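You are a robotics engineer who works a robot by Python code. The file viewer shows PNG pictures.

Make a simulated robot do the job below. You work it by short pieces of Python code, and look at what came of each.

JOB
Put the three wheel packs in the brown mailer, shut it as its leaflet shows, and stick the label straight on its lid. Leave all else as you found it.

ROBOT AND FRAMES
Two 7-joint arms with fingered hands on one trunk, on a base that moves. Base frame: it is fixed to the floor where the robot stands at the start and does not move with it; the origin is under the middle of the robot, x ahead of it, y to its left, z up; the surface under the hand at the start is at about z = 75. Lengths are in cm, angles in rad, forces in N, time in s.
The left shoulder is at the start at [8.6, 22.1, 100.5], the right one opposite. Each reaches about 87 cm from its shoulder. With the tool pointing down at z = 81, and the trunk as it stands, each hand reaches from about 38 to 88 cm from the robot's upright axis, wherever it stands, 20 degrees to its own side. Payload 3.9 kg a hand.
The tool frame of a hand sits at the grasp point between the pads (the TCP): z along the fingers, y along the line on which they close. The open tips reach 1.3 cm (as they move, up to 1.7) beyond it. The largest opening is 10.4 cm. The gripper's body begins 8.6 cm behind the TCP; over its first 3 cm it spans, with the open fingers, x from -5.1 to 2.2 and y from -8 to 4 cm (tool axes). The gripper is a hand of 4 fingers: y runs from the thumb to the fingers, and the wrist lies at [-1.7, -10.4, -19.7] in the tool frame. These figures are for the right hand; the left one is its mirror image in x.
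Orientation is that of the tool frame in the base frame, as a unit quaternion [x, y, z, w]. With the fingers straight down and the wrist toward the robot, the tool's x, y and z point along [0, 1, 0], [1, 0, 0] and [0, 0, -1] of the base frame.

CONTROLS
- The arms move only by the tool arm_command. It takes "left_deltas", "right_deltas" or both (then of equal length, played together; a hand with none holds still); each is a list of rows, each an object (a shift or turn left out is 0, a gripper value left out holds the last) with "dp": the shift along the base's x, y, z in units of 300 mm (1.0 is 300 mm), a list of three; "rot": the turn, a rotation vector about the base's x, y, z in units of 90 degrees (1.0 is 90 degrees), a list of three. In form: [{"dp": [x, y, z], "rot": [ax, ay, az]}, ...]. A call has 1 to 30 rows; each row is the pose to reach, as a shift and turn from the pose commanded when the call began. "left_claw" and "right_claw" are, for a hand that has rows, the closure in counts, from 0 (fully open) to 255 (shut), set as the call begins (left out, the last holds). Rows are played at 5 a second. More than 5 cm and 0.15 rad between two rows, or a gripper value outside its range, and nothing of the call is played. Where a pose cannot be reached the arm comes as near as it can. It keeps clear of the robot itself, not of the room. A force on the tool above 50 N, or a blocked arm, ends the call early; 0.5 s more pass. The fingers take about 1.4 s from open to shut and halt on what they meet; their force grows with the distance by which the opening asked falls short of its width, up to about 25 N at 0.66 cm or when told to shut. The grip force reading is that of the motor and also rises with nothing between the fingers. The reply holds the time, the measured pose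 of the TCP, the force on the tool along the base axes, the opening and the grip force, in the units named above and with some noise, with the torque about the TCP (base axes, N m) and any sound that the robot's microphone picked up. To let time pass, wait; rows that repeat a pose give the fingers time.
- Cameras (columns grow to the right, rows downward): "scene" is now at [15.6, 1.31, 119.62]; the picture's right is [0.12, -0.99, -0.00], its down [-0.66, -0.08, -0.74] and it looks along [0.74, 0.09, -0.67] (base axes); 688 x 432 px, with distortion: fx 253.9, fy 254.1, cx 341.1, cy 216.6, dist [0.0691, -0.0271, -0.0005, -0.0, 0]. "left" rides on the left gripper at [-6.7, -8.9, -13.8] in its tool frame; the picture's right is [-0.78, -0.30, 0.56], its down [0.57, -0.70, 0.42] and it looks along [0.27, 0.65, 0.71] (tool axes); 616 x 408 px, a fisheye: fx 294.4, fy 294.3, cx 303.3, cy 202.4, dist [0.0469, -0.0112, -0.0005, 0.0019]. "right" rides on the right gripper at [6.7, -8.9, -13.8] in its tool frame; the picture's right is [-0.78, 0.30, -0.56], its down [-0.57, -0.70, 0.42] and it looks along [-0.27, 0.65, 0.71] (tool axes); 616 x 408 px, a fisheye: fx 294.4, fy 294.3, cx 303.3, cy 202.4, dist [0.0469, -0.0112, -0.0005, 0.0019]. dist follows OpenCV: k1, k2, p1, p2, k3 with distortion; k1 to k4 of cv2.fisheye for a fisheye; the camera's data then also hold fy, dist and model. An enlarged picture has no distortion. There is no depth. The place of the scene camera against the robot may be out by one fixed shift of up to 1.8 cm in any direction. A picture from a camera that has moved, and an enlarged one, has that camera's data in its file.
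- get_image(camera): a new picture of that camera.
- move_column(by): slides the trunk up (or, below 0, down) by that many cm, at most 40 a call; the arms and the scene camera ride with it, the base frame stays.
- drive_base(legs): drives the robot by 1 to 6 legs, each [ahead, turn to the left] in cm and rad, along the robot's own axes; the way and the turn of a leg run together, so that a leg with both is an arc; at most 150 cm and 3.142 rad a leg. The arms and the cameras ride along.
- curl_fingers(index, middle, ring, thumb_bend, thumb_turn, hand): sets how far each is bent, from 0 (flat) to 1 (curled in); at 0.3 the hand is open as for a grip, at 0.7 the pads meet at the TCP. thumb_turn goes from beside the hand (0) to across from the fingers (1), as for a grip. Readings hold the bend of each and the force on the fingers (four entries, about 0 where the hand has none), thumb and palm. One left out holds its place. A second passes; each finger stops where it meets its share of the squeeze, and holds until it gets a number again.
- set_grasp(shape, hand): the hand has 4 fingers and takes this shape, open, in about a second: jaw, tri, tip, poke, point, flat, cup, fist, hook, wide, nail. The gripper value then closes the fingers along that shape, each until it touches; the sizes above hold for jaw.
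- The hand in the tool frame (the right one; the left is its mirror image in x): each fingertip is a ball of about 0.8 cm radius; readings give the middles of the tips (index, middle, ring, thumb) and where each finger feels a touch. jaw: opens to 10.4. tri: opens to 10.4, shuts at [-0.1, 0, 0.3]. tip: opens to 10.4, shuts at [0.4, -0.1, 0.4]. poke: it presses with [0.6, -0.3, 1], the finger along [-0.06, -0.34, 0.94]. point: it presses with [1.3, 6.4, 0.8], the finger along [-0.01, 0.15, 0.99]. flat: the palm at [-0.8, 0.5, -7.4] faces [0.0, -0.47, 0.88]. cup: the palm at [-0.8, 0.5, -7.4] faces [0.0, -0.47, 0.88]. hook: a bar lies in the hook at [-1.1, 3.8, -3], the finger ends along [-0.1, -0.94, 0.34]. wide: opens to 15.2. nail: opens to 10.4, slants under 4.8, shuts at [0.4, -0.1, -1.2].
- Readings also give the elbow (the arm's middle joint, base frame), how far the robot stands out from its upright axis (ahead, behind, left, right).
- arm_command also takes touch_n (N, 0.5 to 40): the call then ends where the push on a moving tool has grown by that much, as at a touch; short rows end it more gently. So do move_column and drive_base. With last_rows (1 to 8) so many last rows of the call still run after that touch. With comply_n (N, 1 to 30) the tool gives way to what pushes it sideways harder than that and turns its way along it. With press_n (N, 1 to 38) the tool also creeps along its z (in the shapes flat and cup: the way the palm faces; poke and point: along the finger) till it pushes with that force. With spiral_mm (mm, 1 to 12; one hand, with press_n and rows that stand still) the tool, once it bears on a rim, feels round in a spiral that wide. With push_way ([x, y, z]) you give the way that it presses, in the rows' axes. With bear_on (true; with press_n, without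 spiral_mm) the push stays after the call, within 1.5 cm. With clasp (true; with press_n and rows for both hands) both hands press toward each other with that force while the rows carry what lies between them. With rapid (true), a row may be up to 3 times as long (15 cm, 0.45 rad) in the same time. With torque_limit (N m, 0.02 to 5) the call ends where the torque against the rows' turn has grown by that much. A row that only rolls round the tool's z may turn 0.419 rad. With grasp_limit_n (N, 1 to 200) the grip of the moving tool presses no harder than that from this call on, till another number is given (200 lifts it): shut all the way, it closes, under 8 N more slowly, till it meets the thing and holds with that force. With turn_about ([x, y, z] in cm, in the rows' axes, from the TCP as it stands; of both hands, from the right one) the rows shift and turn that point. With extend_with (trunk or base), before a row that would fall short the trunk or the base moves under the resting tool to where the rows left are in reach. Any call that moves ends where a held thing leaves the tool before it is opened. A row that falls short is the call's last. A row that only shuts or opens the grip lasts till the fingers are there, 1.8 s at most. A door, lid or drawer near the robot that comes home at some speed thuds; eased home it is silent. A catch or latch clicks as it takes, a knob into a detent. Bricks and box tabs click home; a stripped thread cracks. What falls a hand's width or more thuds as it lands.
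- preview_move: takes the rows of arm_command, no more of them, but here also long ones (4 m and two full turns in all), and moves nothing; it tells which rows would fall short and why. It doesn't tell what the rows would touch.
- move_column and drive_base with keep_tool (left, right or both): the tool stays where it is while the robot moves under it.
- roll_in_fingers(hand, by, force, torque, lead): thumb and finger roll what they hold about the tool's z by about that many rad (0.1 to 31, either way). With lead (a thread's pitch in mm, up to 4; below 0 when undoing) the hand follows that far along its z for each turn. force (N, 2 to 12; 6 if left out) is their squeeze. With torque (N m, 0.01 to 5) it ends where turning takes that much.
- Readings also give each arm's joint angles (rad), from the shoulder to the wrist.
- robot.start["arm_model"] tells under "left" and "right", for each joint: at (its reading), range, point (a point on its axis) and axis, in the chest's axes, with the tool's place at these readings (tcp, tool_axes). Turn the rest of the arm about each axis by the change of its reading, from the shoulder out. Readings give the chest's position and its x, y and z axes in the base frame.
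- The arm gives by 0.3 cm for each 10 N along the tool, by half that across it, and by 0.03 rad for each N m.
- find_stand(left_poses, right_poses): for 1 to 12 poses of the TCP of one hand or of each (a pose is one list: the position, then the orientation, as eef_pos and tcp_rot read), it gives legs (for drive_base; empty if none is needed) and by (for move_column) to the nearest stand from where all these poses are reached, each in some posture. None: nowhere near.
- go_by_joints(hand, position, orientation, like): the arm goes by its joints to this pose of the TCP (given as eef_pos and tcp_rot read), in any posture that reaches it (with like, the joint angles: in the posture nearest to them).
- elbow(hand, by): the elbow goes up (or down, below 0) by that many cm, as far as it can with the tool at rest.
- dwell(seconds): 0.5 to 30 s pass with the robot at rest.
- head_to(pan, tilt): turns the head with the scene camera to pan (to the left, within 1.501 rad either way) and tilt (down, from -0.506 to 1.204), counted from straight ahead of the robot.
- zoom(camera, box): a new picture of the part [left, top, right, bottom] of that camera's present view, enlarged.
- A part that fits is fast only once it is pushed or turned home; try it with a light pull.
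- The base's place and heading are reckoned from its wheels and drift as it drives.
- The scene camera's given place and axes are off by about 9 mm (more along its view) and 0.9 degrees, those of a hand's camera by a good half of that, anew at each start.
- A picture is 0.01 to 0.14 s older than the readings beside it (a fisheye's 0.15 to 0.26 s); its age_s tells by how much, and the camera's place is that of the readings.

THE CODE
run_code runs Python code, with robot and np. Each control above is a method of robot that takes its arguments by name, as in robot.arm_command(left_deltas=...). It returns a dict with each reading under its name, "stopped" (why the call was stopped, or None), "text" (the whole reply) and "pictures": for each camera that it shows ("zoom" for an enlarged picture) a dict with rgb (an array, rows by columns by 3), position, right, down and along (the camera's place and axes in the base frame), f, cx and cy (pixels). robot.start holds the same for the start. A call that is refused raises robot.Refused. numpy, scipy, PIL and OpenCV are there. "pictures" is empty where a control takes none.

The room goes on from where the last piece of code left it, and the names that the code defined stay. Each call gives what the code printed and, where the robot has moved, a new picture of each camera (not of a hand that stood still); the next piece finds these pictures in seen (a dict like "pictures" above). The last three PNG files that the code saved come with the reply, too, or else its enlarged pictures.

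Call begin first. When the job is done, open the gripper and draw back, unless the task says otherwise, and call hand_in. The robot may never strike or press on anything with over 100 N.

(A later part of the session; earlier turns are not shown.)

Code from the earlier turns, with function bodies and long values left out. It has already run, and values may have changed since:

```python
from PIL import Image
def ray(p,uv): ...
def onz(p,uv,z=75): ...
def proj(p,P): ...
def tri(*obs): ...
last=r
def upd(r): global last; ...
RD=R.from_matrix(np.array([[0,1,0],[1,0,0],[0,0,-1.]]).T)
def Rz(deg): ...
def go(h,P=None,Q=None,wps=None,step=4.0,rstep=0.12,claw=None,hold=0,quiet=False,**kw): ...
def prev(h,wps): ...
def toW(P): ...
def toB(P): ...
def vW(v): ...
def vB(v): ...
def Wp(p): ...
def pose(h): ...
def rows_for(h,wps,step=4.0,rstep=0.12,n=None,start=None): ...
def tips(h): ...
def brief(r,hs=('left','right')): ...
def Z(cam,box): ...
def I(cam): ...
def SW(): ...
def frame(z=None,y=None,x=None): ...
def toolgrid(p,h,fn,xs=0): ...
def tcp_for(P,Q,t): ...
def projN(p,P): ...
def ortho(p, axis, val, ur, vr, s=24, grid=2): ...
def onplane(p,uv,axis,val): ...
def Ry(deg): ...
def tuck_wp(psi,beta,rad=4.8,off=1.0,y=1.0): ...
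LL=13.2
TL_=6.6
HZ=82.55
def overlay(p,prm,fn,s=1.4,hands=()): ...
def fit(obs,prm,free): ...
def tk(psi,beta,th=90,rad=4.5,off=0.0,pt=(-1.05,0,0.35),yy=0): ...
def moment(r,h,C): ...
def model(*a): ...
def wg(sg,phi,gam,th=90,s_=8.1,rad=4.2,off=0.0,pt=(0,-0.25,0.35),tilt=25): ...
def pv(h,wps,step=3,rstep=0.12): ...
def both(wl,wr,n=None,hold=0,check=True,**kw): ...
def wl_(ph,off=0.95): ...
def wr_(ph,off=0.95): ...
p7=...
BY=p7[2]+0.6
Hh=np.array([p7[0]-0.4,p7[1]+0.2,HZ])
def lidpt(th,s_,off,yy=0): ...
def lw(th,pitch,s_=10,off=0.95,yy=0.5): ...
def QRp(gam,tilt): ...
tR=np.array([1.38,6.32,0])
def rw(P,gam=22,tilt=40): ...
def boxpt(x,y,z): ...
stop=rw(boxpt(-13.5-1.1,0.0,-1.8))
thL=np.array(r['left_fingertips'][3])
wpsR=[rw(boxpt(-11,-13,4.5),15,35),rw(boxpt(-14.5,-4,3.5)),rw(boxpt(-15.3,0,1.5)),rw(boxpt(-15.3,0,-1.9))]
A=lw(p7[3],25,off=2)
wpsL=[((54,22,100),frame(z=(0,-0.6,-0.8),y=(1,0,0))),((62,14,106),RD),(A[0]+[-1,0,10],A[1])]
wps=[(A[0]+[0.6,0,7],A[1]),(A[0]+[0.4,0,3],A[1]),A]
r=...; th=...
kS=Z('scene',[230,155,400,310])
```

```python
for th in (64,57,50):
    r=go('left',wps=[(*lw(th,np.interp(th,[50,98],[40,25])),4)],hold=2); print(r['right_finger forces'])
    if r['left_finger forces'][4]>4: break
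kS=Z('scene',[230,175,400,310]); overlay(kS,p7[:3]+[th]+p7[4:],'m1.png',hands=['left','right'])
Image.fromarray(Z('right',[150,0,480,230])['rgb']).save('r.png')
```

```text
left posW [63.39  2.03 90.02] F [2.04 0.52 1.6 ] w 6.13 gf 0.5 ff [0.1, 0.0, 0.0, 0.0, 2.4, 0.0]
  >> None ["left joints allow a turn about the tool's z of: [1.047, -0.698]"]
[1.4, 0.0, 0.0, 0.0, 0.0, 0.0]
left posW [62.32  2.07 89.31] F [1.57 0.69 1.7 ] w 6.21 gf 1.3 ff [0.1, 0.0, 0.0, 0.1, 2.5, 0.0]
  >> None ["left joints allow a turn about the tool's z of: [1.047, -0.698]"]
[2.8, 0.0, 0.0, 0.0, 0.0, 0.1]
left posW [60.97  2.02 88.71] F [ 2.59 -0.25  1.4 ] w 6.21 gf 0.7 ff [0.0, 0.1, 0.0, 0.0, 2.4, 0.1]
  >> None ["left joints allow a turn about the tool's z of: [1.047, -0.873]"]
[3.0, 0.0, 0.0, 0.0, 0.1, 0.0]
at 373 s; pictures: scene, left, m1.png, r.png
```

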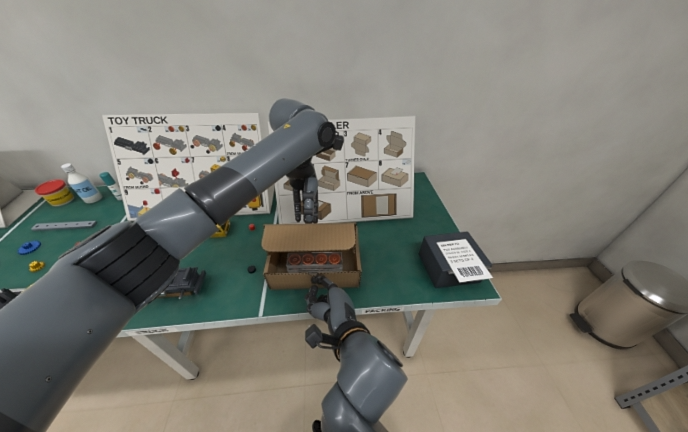

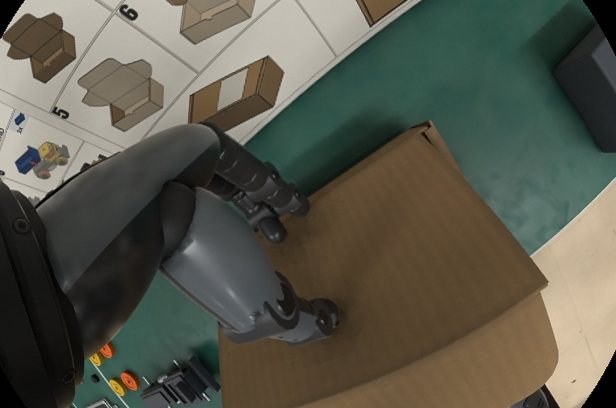

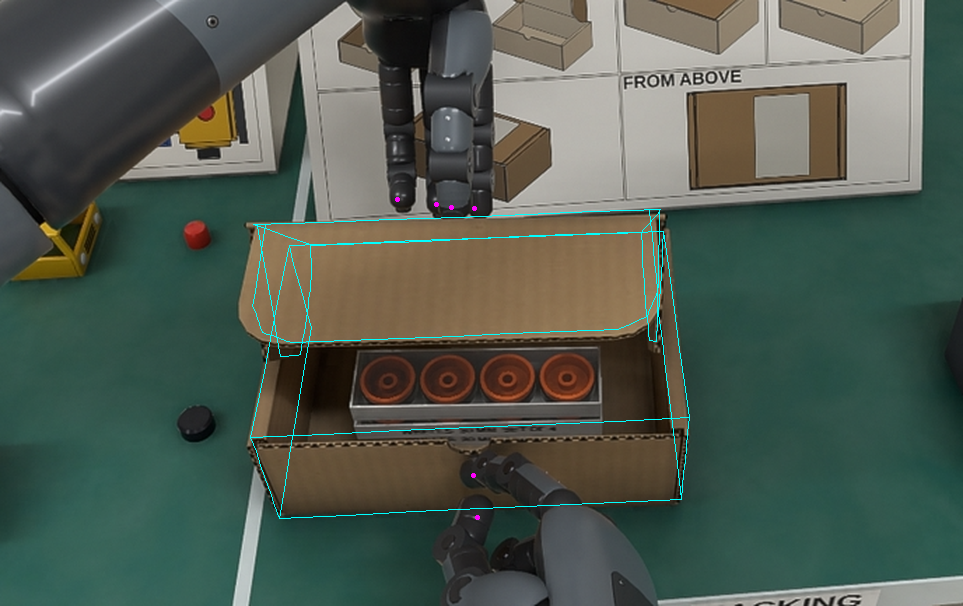

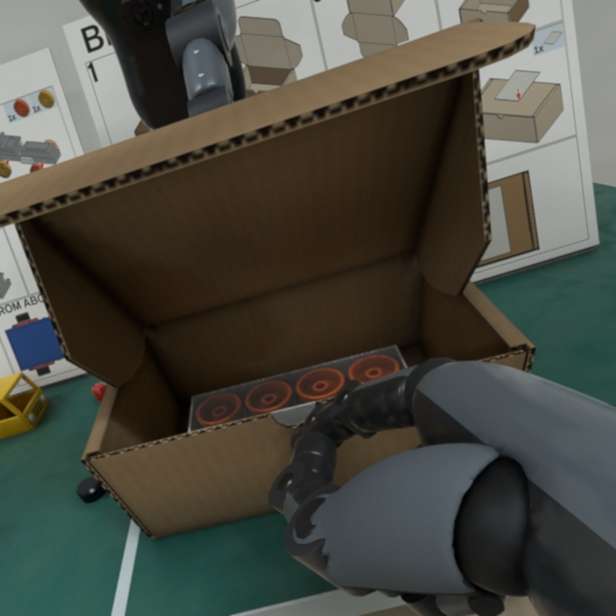

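```python
r=upd(robot.curl_fingers(hand='left',index=0.15,middle=0.15,ring=0.15)); r=upd(robot.dwell(seconds=0.6)); print(r['left_fingertips'],r['left_finger forces']); print(tips('left'))
zz=Z('right',[160,70,260,170]); zz2=Z('right',[370,50,470,150]); kL=Z('left',[260,80,580,400])
```

```text
[[-0.96, 3.81, 0.77], [1.11, 7.16, -0.03], [3.54, 7.12, -0.49], [-0.4, -3.9, 0.23]] [0.0, 0.0, 0.0, 0.1, 2.0, 0.1]
[[63.37  0.98 85.66]
 [66.51  2.96 84.11]
 [66.85  5.38 84.5 ]
 [57.84  1.71 91.03]]
at 374 s; pictures: scene, right, 370_zoom.png, 371_zoom.png, 372_zoom.png
```

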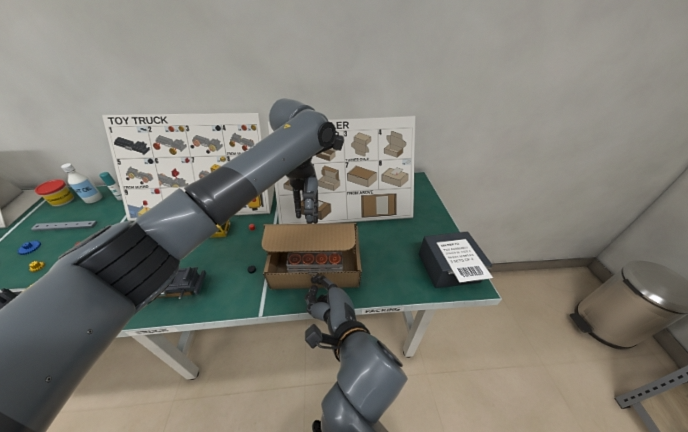

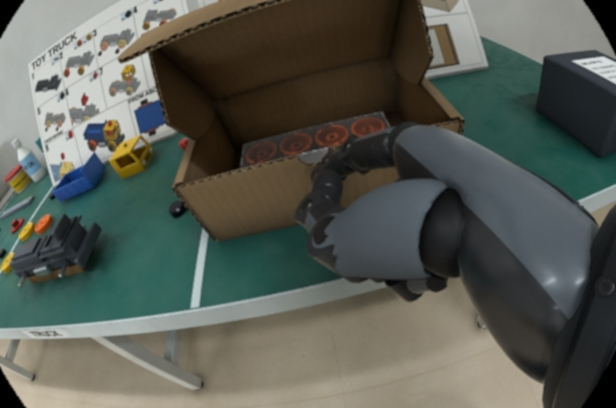

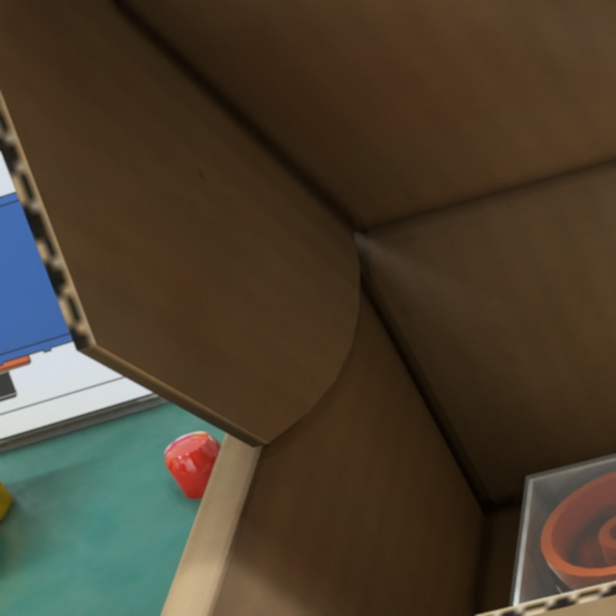

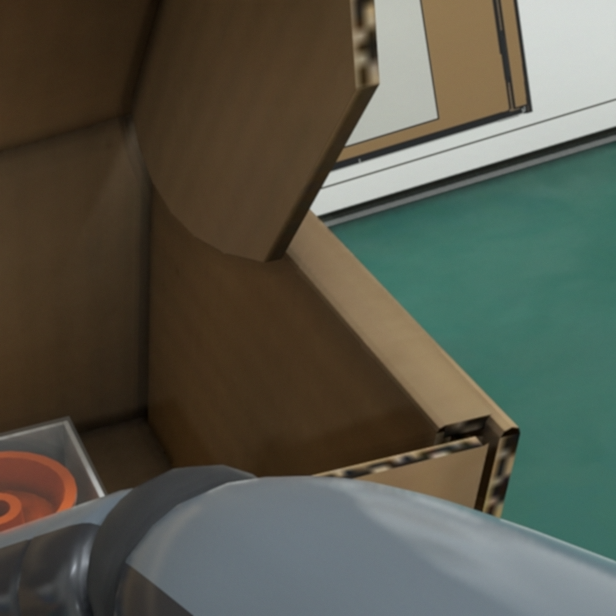

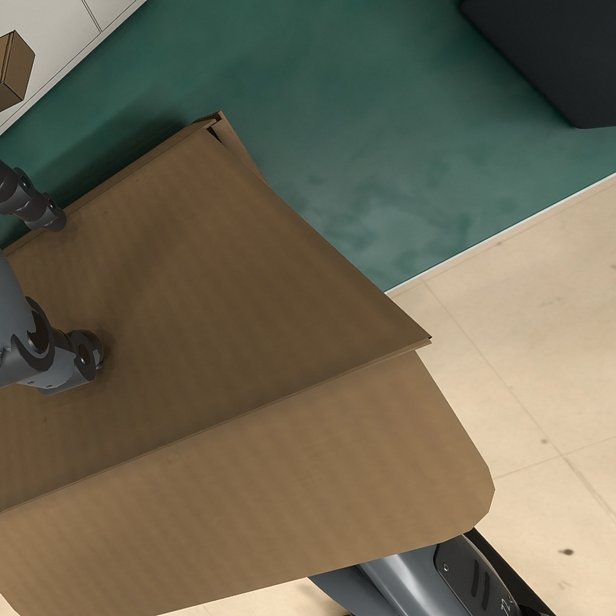

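```python
print(last['left_bend'])
r=upd(robot.curl_fingers(hand='left',index=0.12)); r=upd(robot.dwell(seconds=1.5)); print(r['left_fingertips'],r['left_bend'],r['left_finger forces']); print(tips('left'))
print([l for l in r['text'].split('\n') if 'touch' in l])
```

```text
[0.42, 0.23, 0.22, 0.5, 0.98]
[[-0.96, 3.81, 0.77], [1.14, 8.41, -0.33], [3.69, 8.0, -0.82], [-0.4, -3.9, 0.23]] [0.42, 0.15, 0.15, 0.5, 0.98] [0.0, 0.0, 0.1, 0.0, 1.9, 0.0]
[[63.37  0.98 85.65]
 [67.66  2.95 83.53]
 [67.74  5.5  84.17]
 [57.84  1.71 91.02]]
['left_touch: [-, -, -, [-0.71, -4.33, 1.17]]', 'right_touch: [[1.91, 6.89, 0.56], -, -, -]']
at 377 s; pictures: scene
```

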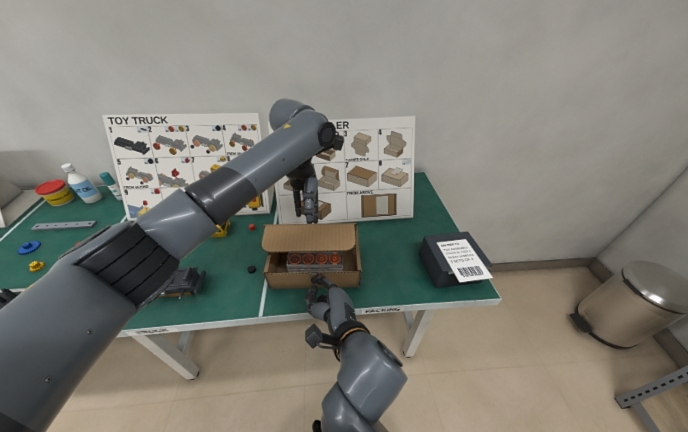

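```python
for v in (0.6,0.3,0.1):
    r=upd(robot.curl_fingers(hand='left',index=v)); r=upd(robot.dwell(seconds=1.0)); print(v,r['left_fingertips'],r['left_bend'],r['left_finger forces'],r['left_gripper_force'])
Image.fromarray(Z('left',[170,90,350,290])['rgb']).save('l.png')
```

```text
0.6 [[-1.04, 3.92, 0.77], [1.14, 8.41, -0.33], [3.69, 8.0, -0.82], [-0.4, -3.9, 0.23]] [0.41, 0.15, 0.15, 0.5, 0.98] [0.1, 0.1, 0.0, 0.1, 1.6, 0.0] 0.5
0.3 [[-0.95, 3.92, 0.71], [1.14, 8.41, -0.33], [3.69, 8.0, -0.82], [-0.3, -3.9, 0.2]] [0.41, 0.15, 0.15, 0.5, 0.98] [0.0, 0.0, 0.0, 0.1, 1.6, 0.2] 1.1
0.1 [[-0.99, 3.99, 0.72], [1.14, 8.41, -0.33], [3.69, 8.0, -0.82], [-0.3, -3.9, 0.2]] [0.41, 0.15, 0.15, 0.5, 0.98] [0.0, 0.0, 0.0, 0.0, 1.2, 0.0] 0.5
at 383 s; pictures: scene, right, l.png
```

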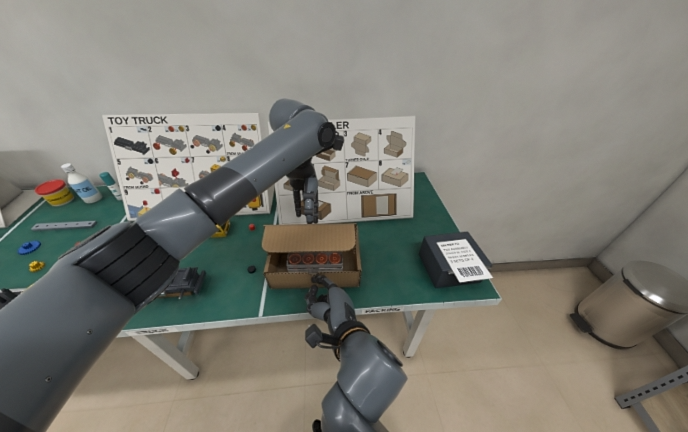

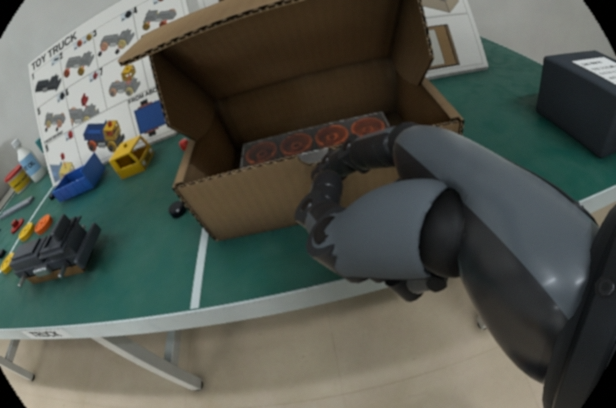

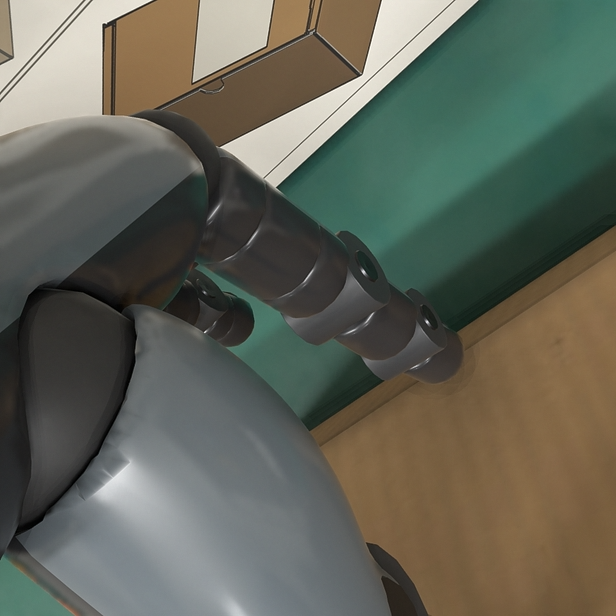

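```python
print('RR top',tri((kL,(222,111)),(zz2,(130,118))),onz(kL,(222,111),82.6),model(Hh[0],Hh[1],BY,50,55,90,90)['RRt'])
P,Q=pose('left')
r=go('left',wps=[(P+Q.apply([0,2.0,0]),Q,2)],claw=0,hold=8)
print(r['left_fingertips'],r['left_bend']); print(tips('left'))
```

```text
RR top (array([62.75, -9.66, 83.92]), [0.42, 0.42]) [ 62.63 -10.41  82.6 ] [63.17 -9.88 82.6 ]
left posW [62.34  2.   87.19] F [ 0.74 -0.71  0.6 ] w 8.94 gf 0.0 ff [0.0, 0.0, 0.0, 0.0, 1.1, 0.0]
  >> None ["left joints allow a turn about the tool's z of: [0.873, -0.698]"]
[[-1.2, 5.91, 0.31], [1.03, 5.96, 0.42], [3.52, 5.95, -0.06], [-0.04, -5.53, 0.12]] [0.31, 0.3, 0.3, 0.4, 0.98]
[[66.63  0.68 83.15]
 [66.67  2.91 83.04]
 [67.05  5.38 83.42]
 [58.03  2.09 90.65]]
at 386 s; pictures: scene, right, left
```

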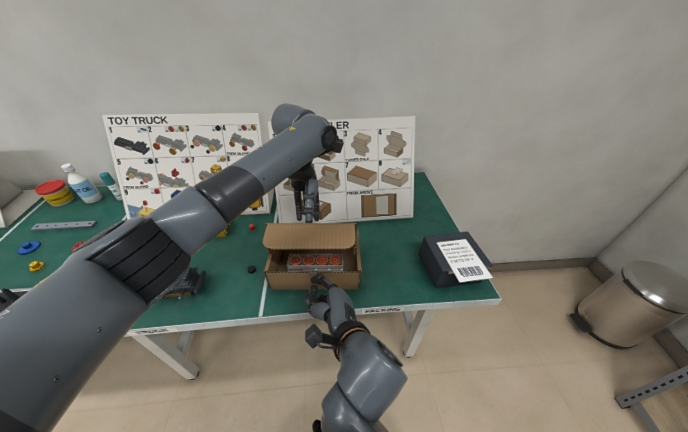

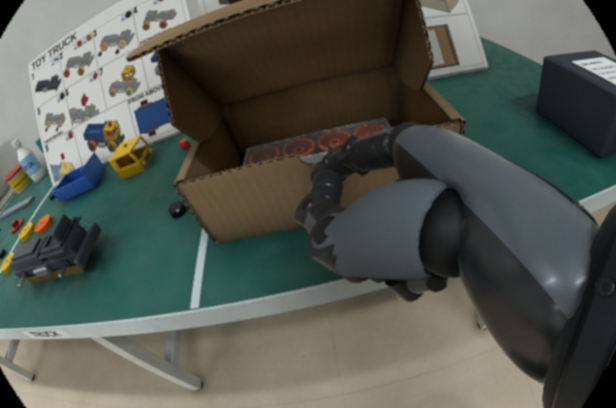

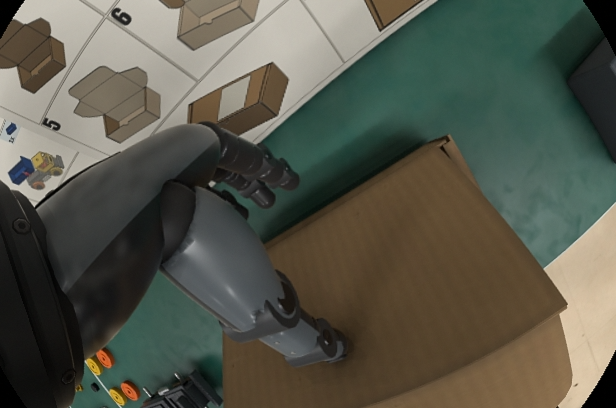

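```python
r=upd(robot.dwell(seconds=0.8)); print(r['left_fingertips'],r['left_finger forces'],r['right_finger forces']); print(tips('left'))
kS=Z('scene',[245,200,385,305]); kR=Z('right',[120,0,490,260]); kL=Z('left',[330,100,600,370])
```

```text
[[-1.2, 5.91, 0.31], [1.03, 5.96, 0.42], [3.52, 5.95, -0.06], [-0.04, -5.53, 0.12]] [0.0, 0.1, 0.0, 0.0, 1.4, 0.1] [0.8, 0.0, 0.0, 0.0, 0.1, 0.0]
[[66.62  0.69 83.16]
 [66.66  2.92 83.05]
 [67.05  5.4  83.42]
 [58.05  2.12 90.69]]
at 390 s; pictures: scene, right, 388_zoom.png, 389_zoom.png, 390_zoom.png
```

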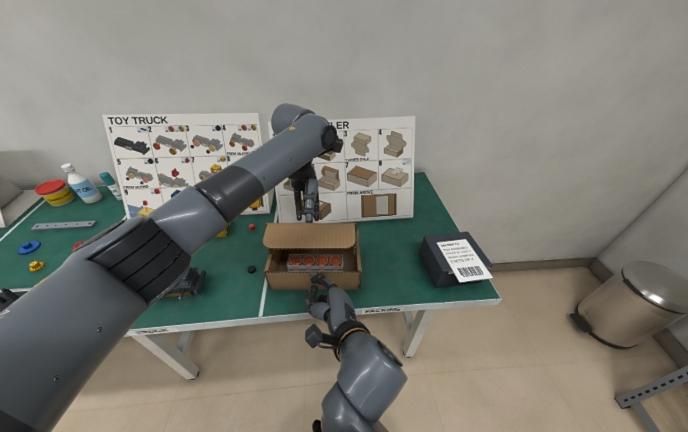

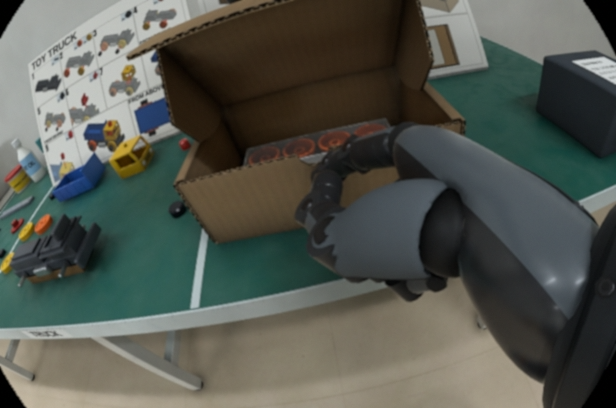

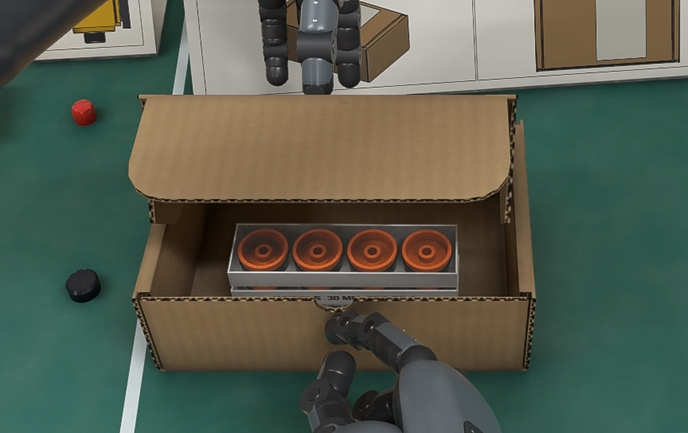

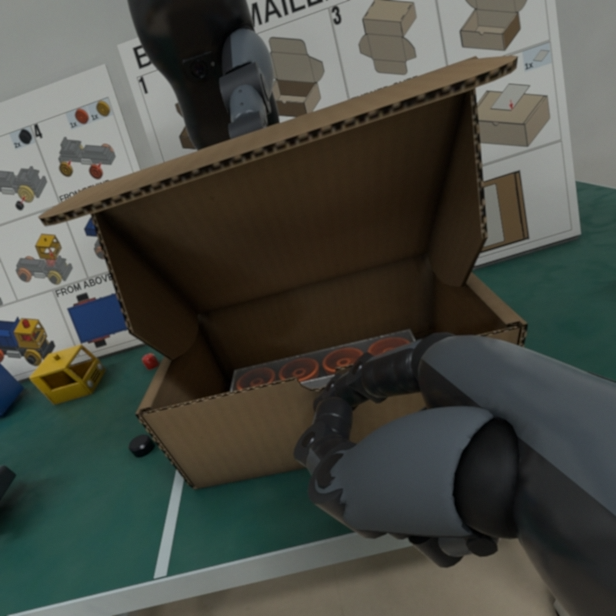

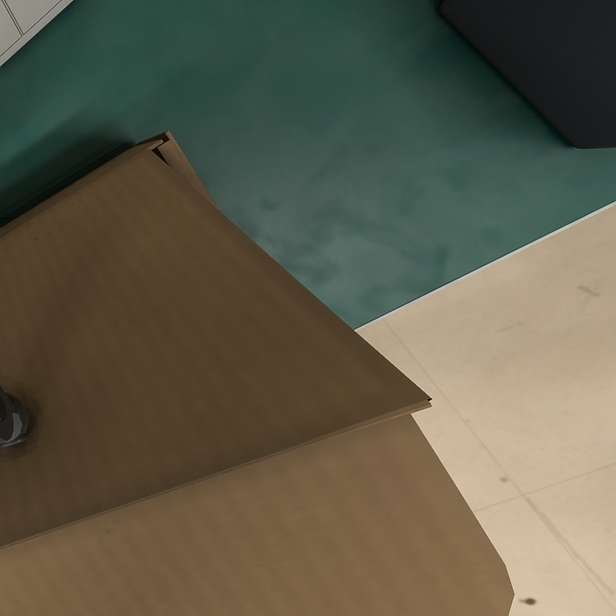

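```python
p8=fit([(kS,dict(FLt=(133,295),FRt=(536,296),FLb=(157,369),FRb=(527,369),RRt=(523,121),CL=(139,97),CR=(515,96),WL=(151,222),WR=(510,222),EL=(167,200),ER=(471,200)))],[63,1,0,50,55,90,90],[0,1,2,3,4,5,6])
overlay(kS,p8,'m1.png',hands=['left','right'])
print('RR top by left cam',onz(kL,(170,131),82.6),model(*p8)['RRt'])
print('right tip',tips('right')[0], last['right_touch'] if 'right_touch' in last else None)
```

```text
fit [63.5, 0.41, -5.59, 50.92, 54.43, 89.91, 91.16, 0] rms 0.09
RR top by left cam [ 62.57 -10.35  82.6 ] [ 62.42 -10.64  82.6 ]
right tip [48.74  1.7  80.85] [[1.75, 6.74, 0.65], None, None, None]
at 390 s; pictures: m1.png
```

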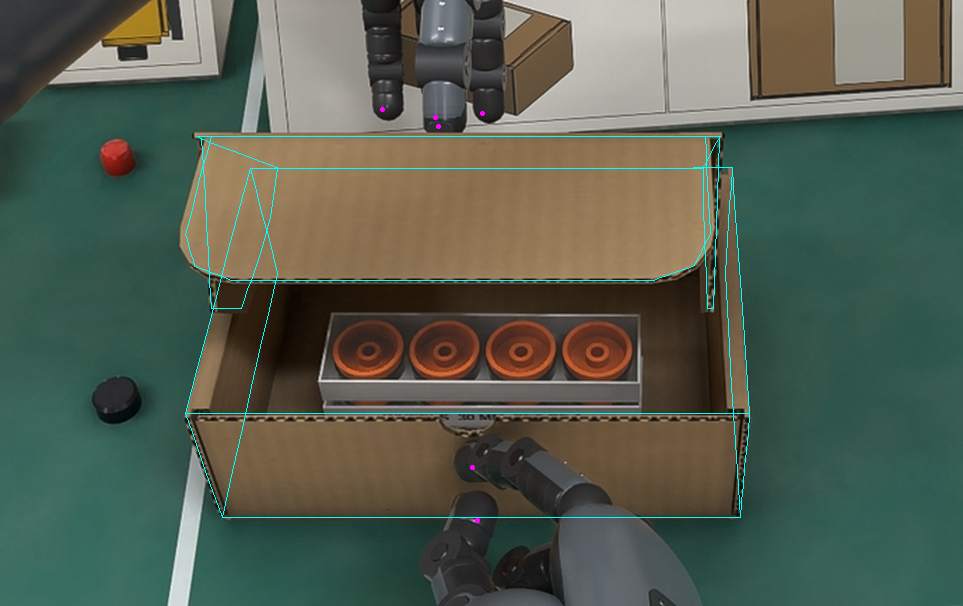

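```python
BY=-5.0; Hh=np.array([63.1,0.6,HZ])
thL=np.array(last['left_fingertips'][3]); fiL=np.array(last['left_fingertips'][0])
def lw2(th,s_=9.6,off=1.0,yy=1.0,gap=1.15):
    t=np.radians(th); tx=-np.cos(t)*s_+np.sin(t)*off
    v=fiL-thL; Ld=np.hypot(v[1],v[2]); pitch=np.degrees(np.arccos(min(1,(gap-tx)/Ld))-np.arctan2(v[2],v[1]))
    return lw(th,min(pitch,45),s_,off,yy)
w=lw2(39); print(w[0], w[0]+w[1].apply(fiL))
wps=[(*lw(45,42,9.6,1.0,1.0),4),(*w,4)]
assert pv('left',wps)
r=go('left',wps=wps,hold=2); print(tips('left'),r['right_finger forces'])
def tpt(th,psi,t=4.0,off=0.95,yy=1.5):
    a=np.radians(psi-th); T=np.radians(th)
    return boxpt(-LL*np.cos(T)-t*np.cos(a)-off*np.sin(a),yy,LL*np.sin(T)-t*np.sin(a)+off*np.cos(a))
G_=32
wpsR=[rw(boxpt(-16,1,-1),26),rw(boxpt(-18.8,2,3),G_),rw(boxpt(-18.8,2,7.5),G_),rw(boxpt(-17,1.5,9.3),G_),rw(tpt(39,54,off=2),G_)]
pv('right',wpsR,step=2)
_=prev('right',wpsR+[rw(tpt(39,80),G_),rw(tpt(39,110),G_),rw(tpt(24,110),G_)])
kS=Z('scene',[245,200,385,305]); overlay(kS,p8[:3]+[39]+p8[4:],'m1.png',hands=['left','right'])
```

```text
[60.38  1.88 85.56] [64.23  0.34 81.17]
8 every row is in reach
left posW [60.6   1.87 85.64] F [ 1.83 -0.17  1.8 ] w 8.92 gf 0.0 ff [0.1, 0.0, 0.0, 0.1, 1.8, 0.0]
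  >> None ["left joints allow a turn about the tool's z of: [0.873, -0.698]"]
[[64.45  0.3  81.26]
 [64.61  2.53 81.15]
 [65.17  4.98 81.49]
 [56.6   2.2  89.45]] [1.4, 0.0, 0.0, 0.0, 0.0, 0.0]
12 every row is in reach
every row is in reach
right fingertips at the last pose, as now bent (base frame): [[57.0, -3.5, 84.0], [48.2, -1.2, 85.8], [46.7, -1.9, 84.6], [53.7, -1.8, 86.0]]
at 396 s; pictures: scene, left, m1.png
```

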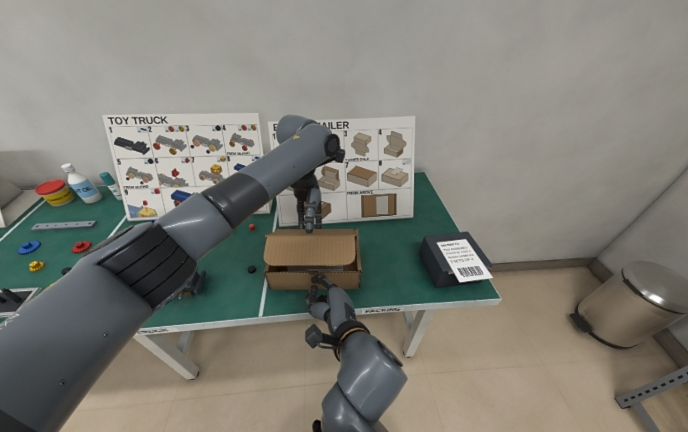

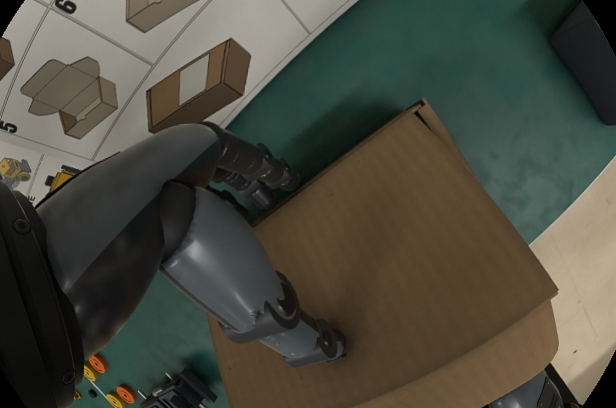

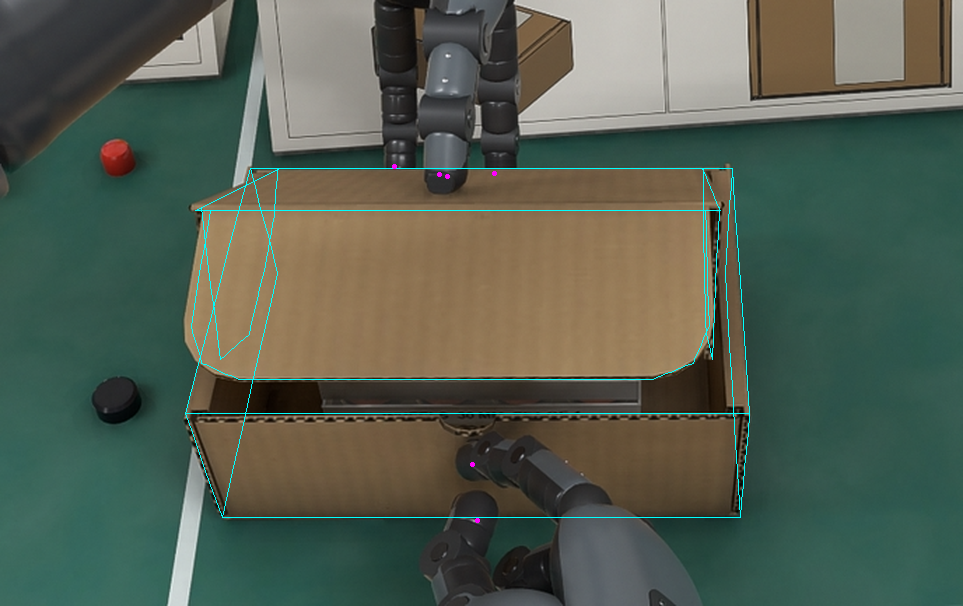

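```python
r=go('right',wps=wpsR,step=2,hold=2); print(tips('right'),r['left_finger forces'])
kS=Z('scene',[245,200,385,305]); overlay(kS,p8[:3]+[39]+p8[4:],'m1.png',hands=['left','right'])
Image.fromarray(I('left')['rgb']).save('l.png')
```

```text
right posW [43.21  6.31 90.71] F [ 0.57 -0.14  0.  ] w 9.59 gf 0.0 ff [0.1, 0.0, 0.0, 0.0, 0.0, 0.0]
  >> None ["right joints allow a turn about the tool's z of: [0.524, -6.283]"]
[[48.76  3.16 91.68]
 [39.61  2.68 93.49]
 [38.4   1.68 92.34]
 [45.04  3.75 93.77]] [0.0, 0.0, 0.0, 0.0, 1.0, 0.0]
at 403 s; pictures: scene, right, m1.png, l.png
```

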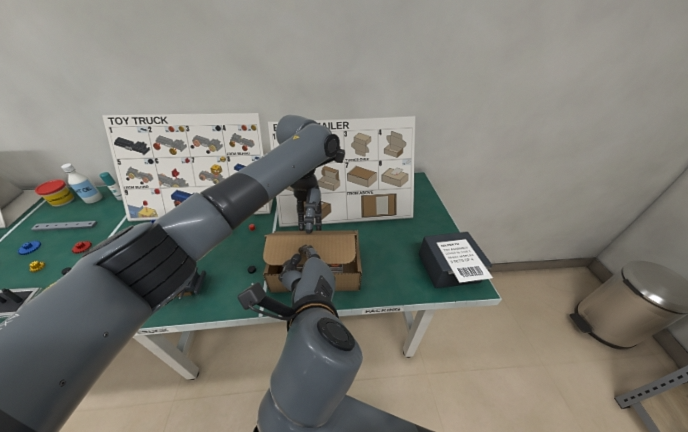

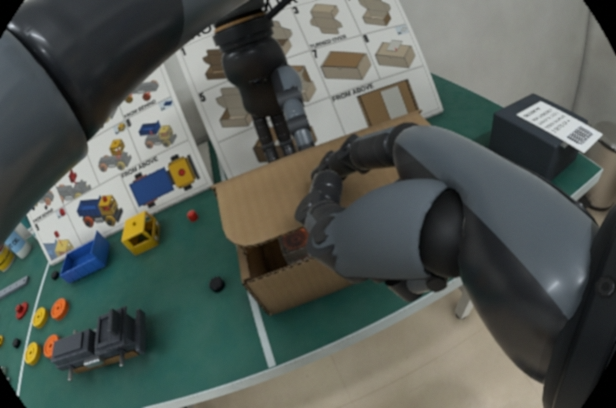

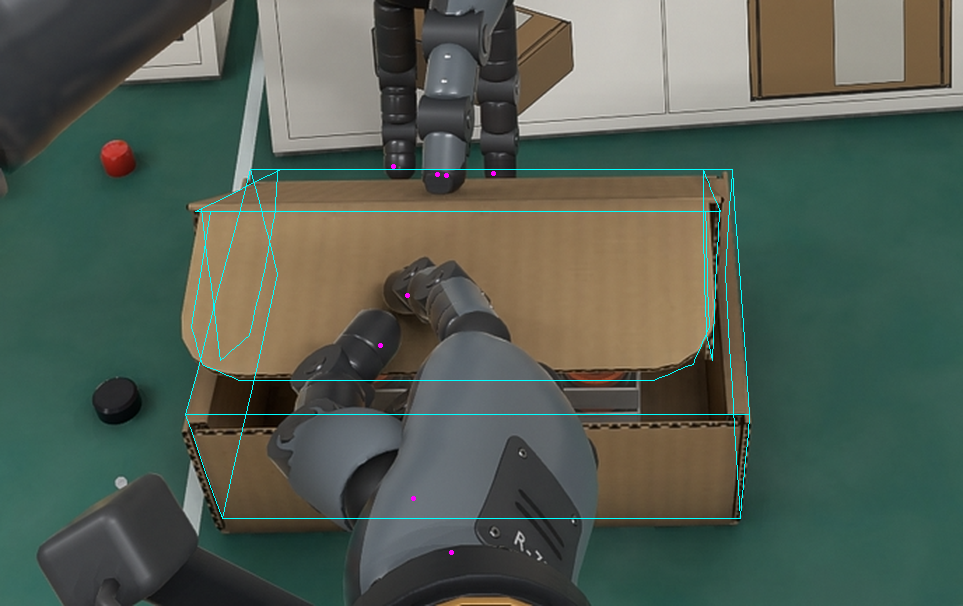

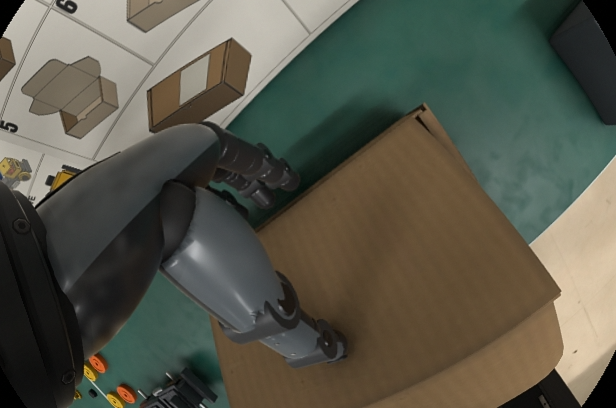

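```python
P,Q=pose('left')
r=go('left',P+[-0.35,0,-0.1],Q,hold=1)
for seg in ([54,64,74,84],[93,102,110]):
    r=go('right',wps=[(*rw(tpt(39,p_),G_),2) for p_ in seg],hold=2); print(tips('right')[0],r['left_finger forces'],vW(r['left_wrist_force']))
    if r['right_finger forces'][0]>8: break
kS=Z('scene',[245,200,385,305]); overlay(kS,p8[:3]+[39,110]+p8[5:],'m1.png',hands=['left','right'])
Image.fromarray(Z('right',[170,130,370,330])['rgb']).save('r.png')
Image.fromarray(I('left')['rgb']).save('l.png')
```

```text
left posW [60.14  1.82 85.61] F [-0.42 -0.34  1.4 ] w 8.89 gf 0.0 ff [0.1, 0.0, 0.0, 0.0, 1.3, 0.1]
  >> None ["left joints allow a turn about the tool's z of: [0.873, -0.698]"]
right posW [43.75  6.56 87.72] F [-1.68  1.05  1.2 ] w 9.59 gf 0.1 ff [2.3, 0.0, 0.0, 0.1, 0.1, 0.0]
  >> None ["right joints allow a turn about the tool's z of: [0.524, -6.283]"]
[49.15  3.52 88.75] [0.2, 0.1, 0.1, 0.1, 0.0, 0.0] [ 0.64  0.3  -0.7 ]
right posW [45.31  6.3  86.38] F [-3.11  1.98  2.6 ] w 9.59 gf 0.0 ff [4.7, 0.1, 0.0, 0.0, 0.1, 0.0]
  >> None ["right joints allow a turn about the tool's z of: [0.524, -1.571]"]
[50.71  3.24 87.38] [4.8, 0.1, 0.0, 0.1, 0.0, 0.1] [ 4.09 -0.73 -1.  ]
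at 412 s; pictures: scene, right, left, m1.png, r.png, l.png
```

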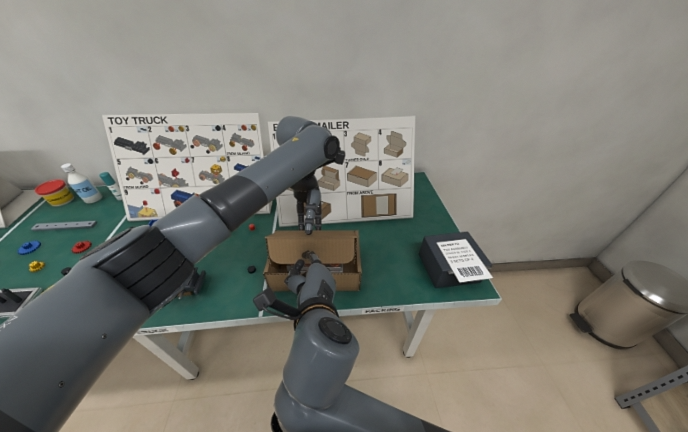

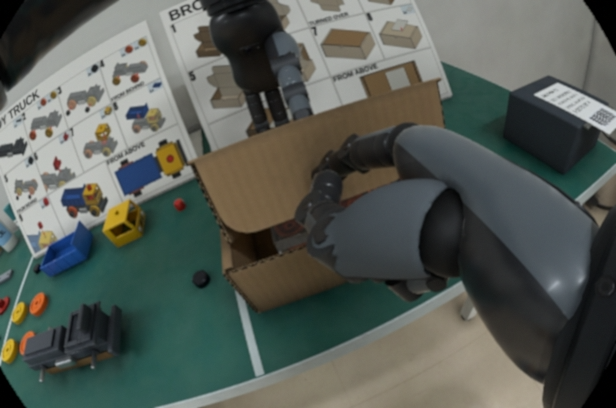

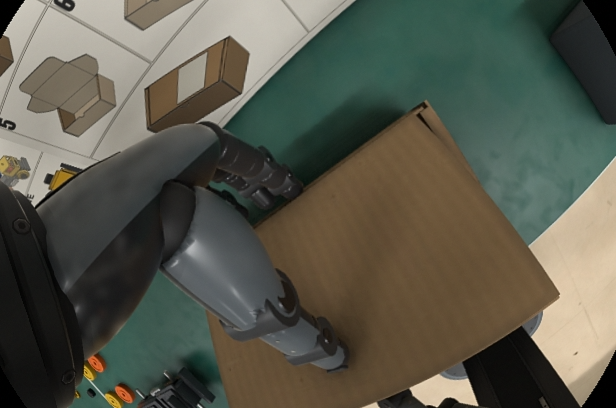

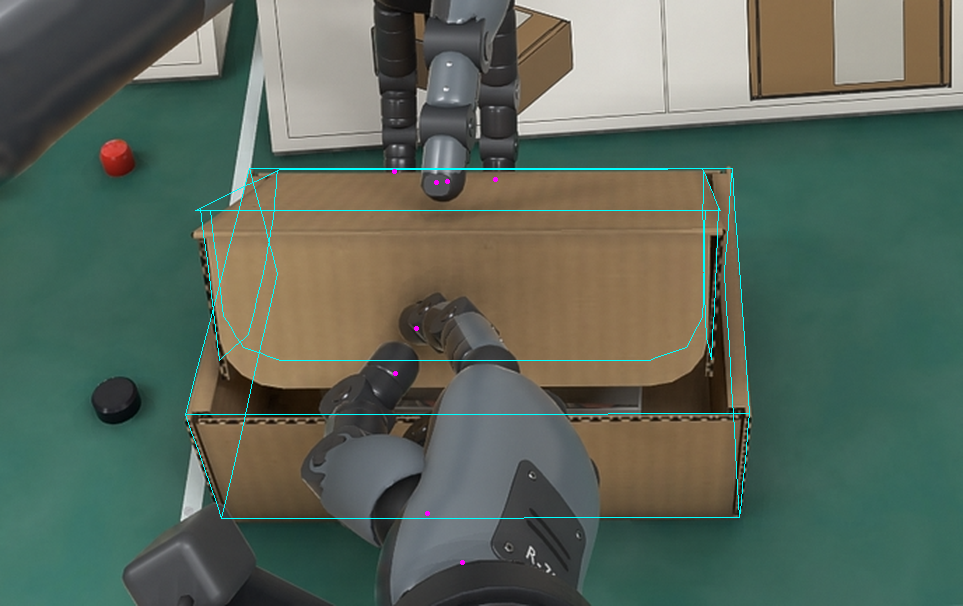

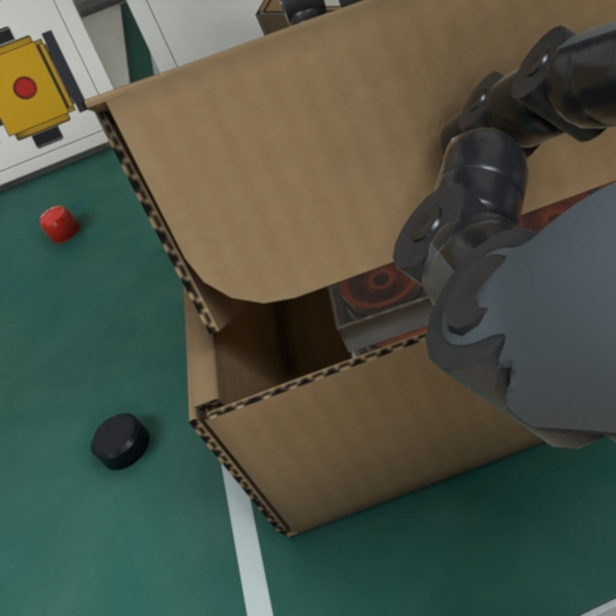

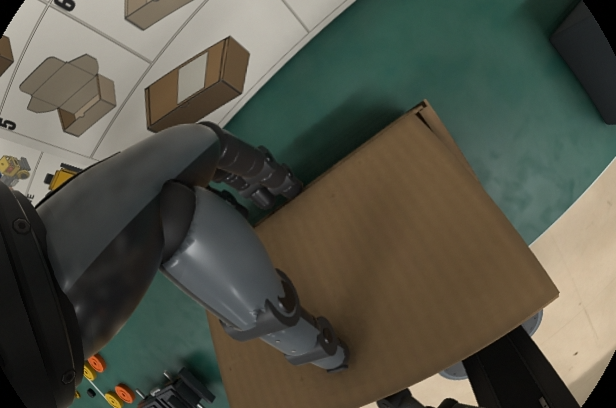

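```python
p9=fit([(kS,dict(FLt=(133,295),FRt=(536,296),FLb=(157,369),FRb=(527,369),RRt=(523,121),CL=(138.6,167.9),CR=(516.4,165.7),EL=(198.6,275.7),ER=(464,275.7)))],p8[:3]+[35,100,90,90],[0,1,2,3,4])
def tuck_tip(th,ps): 
    a=np.radians(ps-th);T=np.radians(th); return np.array([-LL*np.cos(T)-TL_*np.cos(a),LL*np.sin(T)-TL_*np.sin(a)])
print(tuck_tip(p9[3],p9[4]), Rz(-BY).apply(tips('right')[0]-Hh), last['left_fingertips'], Rz(-BY).apply(tips('left')-Hh))
overlay(kS,p9,'m1.png',hands=['left','right'])
kR=Z('right',[170,130,370,330]); overlay(kR,[Hh[0],Hh[1],BY]+p9[3:],'m2.png')
```

```text
fit [63.52, 0.41, -5.67, 35.25, 103.4, 90, 90, 0] rms 0.08
[-13.24   1.49] [-12.57   1.55   4.83] [[-1.22, 5.69, 0.36], [1.03, 5.96, 0.42], [3.52, 5.95, -0.06], [0.07, -6.05, 0.11]] [[ 0.9  -0.25 -1.22]
 [ 1.05  2.   -1.45]
 [ 1.39  4.49 -1.1 ]
 [-7.32  1.06  7.17]]
at 414 s; pictures: m1.png, m2.png
```

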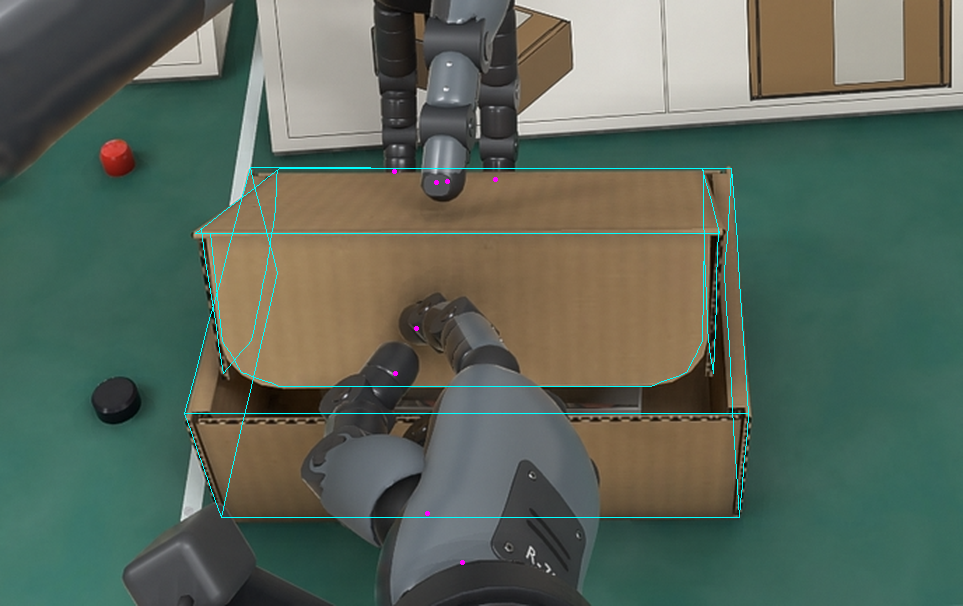

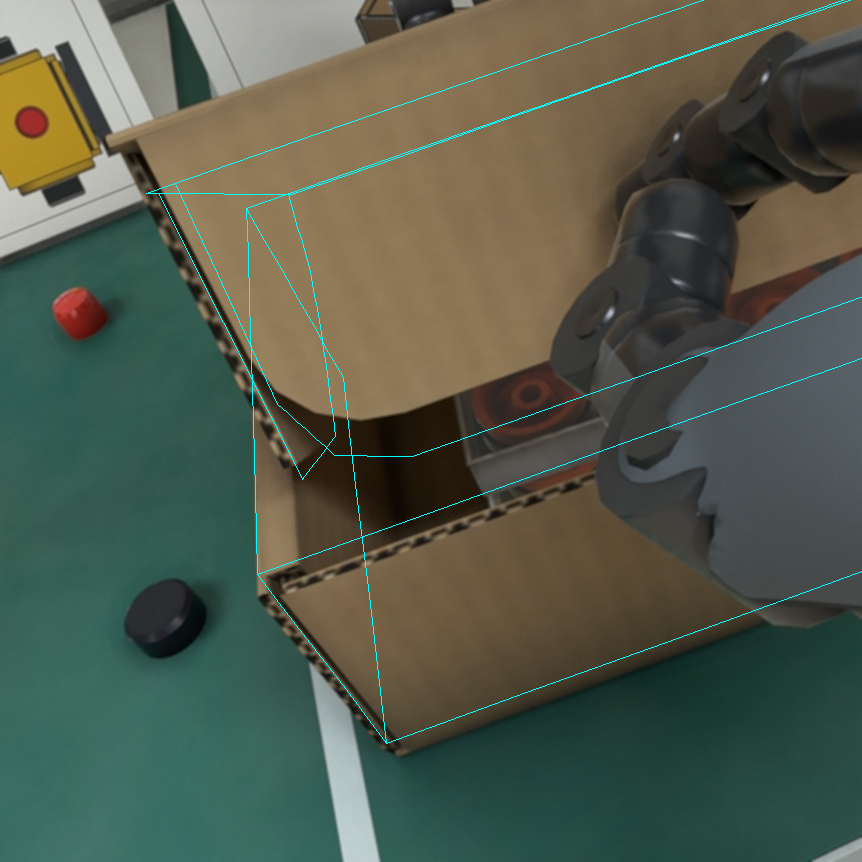

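```python
thL=np.array(last['left_fingertips'][3]); fiL=np.array([-1.2,5.9,0.32])
offR=Rz(BY).apply([0.3,0,-0.12])
def R_(th,ps): return rw(tpt(th,ps,t=3.25)+offR,G_)
r=both([(*lw2(35.5,s_=10,gap=1.0),4)],[(*R_(35,113),4)],hold=2)
print(Rz(-BY).apply(tips('right')[0]-Hh))
r=both([(*lw2(31,s_=10,gap=1.0),3),(*lw2(27,s_=10,gap=1.0),3)],[(*R_(31,113),3),(*R_(27,112),3)],hold=2)
print(Rz(-BY).apply(tips('right')[0]-Hh))
kS=Z('scene',[245,200,385,305]); overlay(kS,p9[:3]+[27,112]+p9[5:],'m1.png',hands=['left','right'])
Image.fromarray(Z('right',[170,130,370,330])['rgb']).save('r.png')
```

```text
left posW [60.18  1.87 85.4 ] F [ 4.73 -0.43  5.  ] w 8.87 gf 0.1 ff [4.5, 0.0, 0.0, 0.0, 2.6, 0.1]
right posW [45.53  6.07 85.87] F [-3.51  0.18  0.5 ] w 9.59 gf 0.0 ff [3.6, 0.1, 0.0, 0.1, 0.0, 0.0]
  >> None ["left joints allow a turn about the tool's z of: [0.873, -0.698]", "right joints allow a turn about the tool's z of: [0.524, -1.571]"]
[-12.34   1.33   4.32]
left posW [59.6   1.72 84.44] F [2.4  1.05 6.  ] w 8.94 gf 0.0 ff [3.3, 0.0, 0.0, 0.0, 3.2, 0.1]
right posW [45.01  6.52 84.16] F [-3.75 -0.73 -0.9 ] w 0.0 gf 0.0 ff [3.0, 0.0, 0.1, 0.1, 0.1, 0.0]
  >> None ["left joints allow a turn about the tool's z of: [1.222, -1.047]", "right joints allow a turn about the tool's z of: [0.698, -4.363]"]
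[-12.74   1.63   2.61]
at 422 s; pictures: scene, right, left, m1.png, r.png
```

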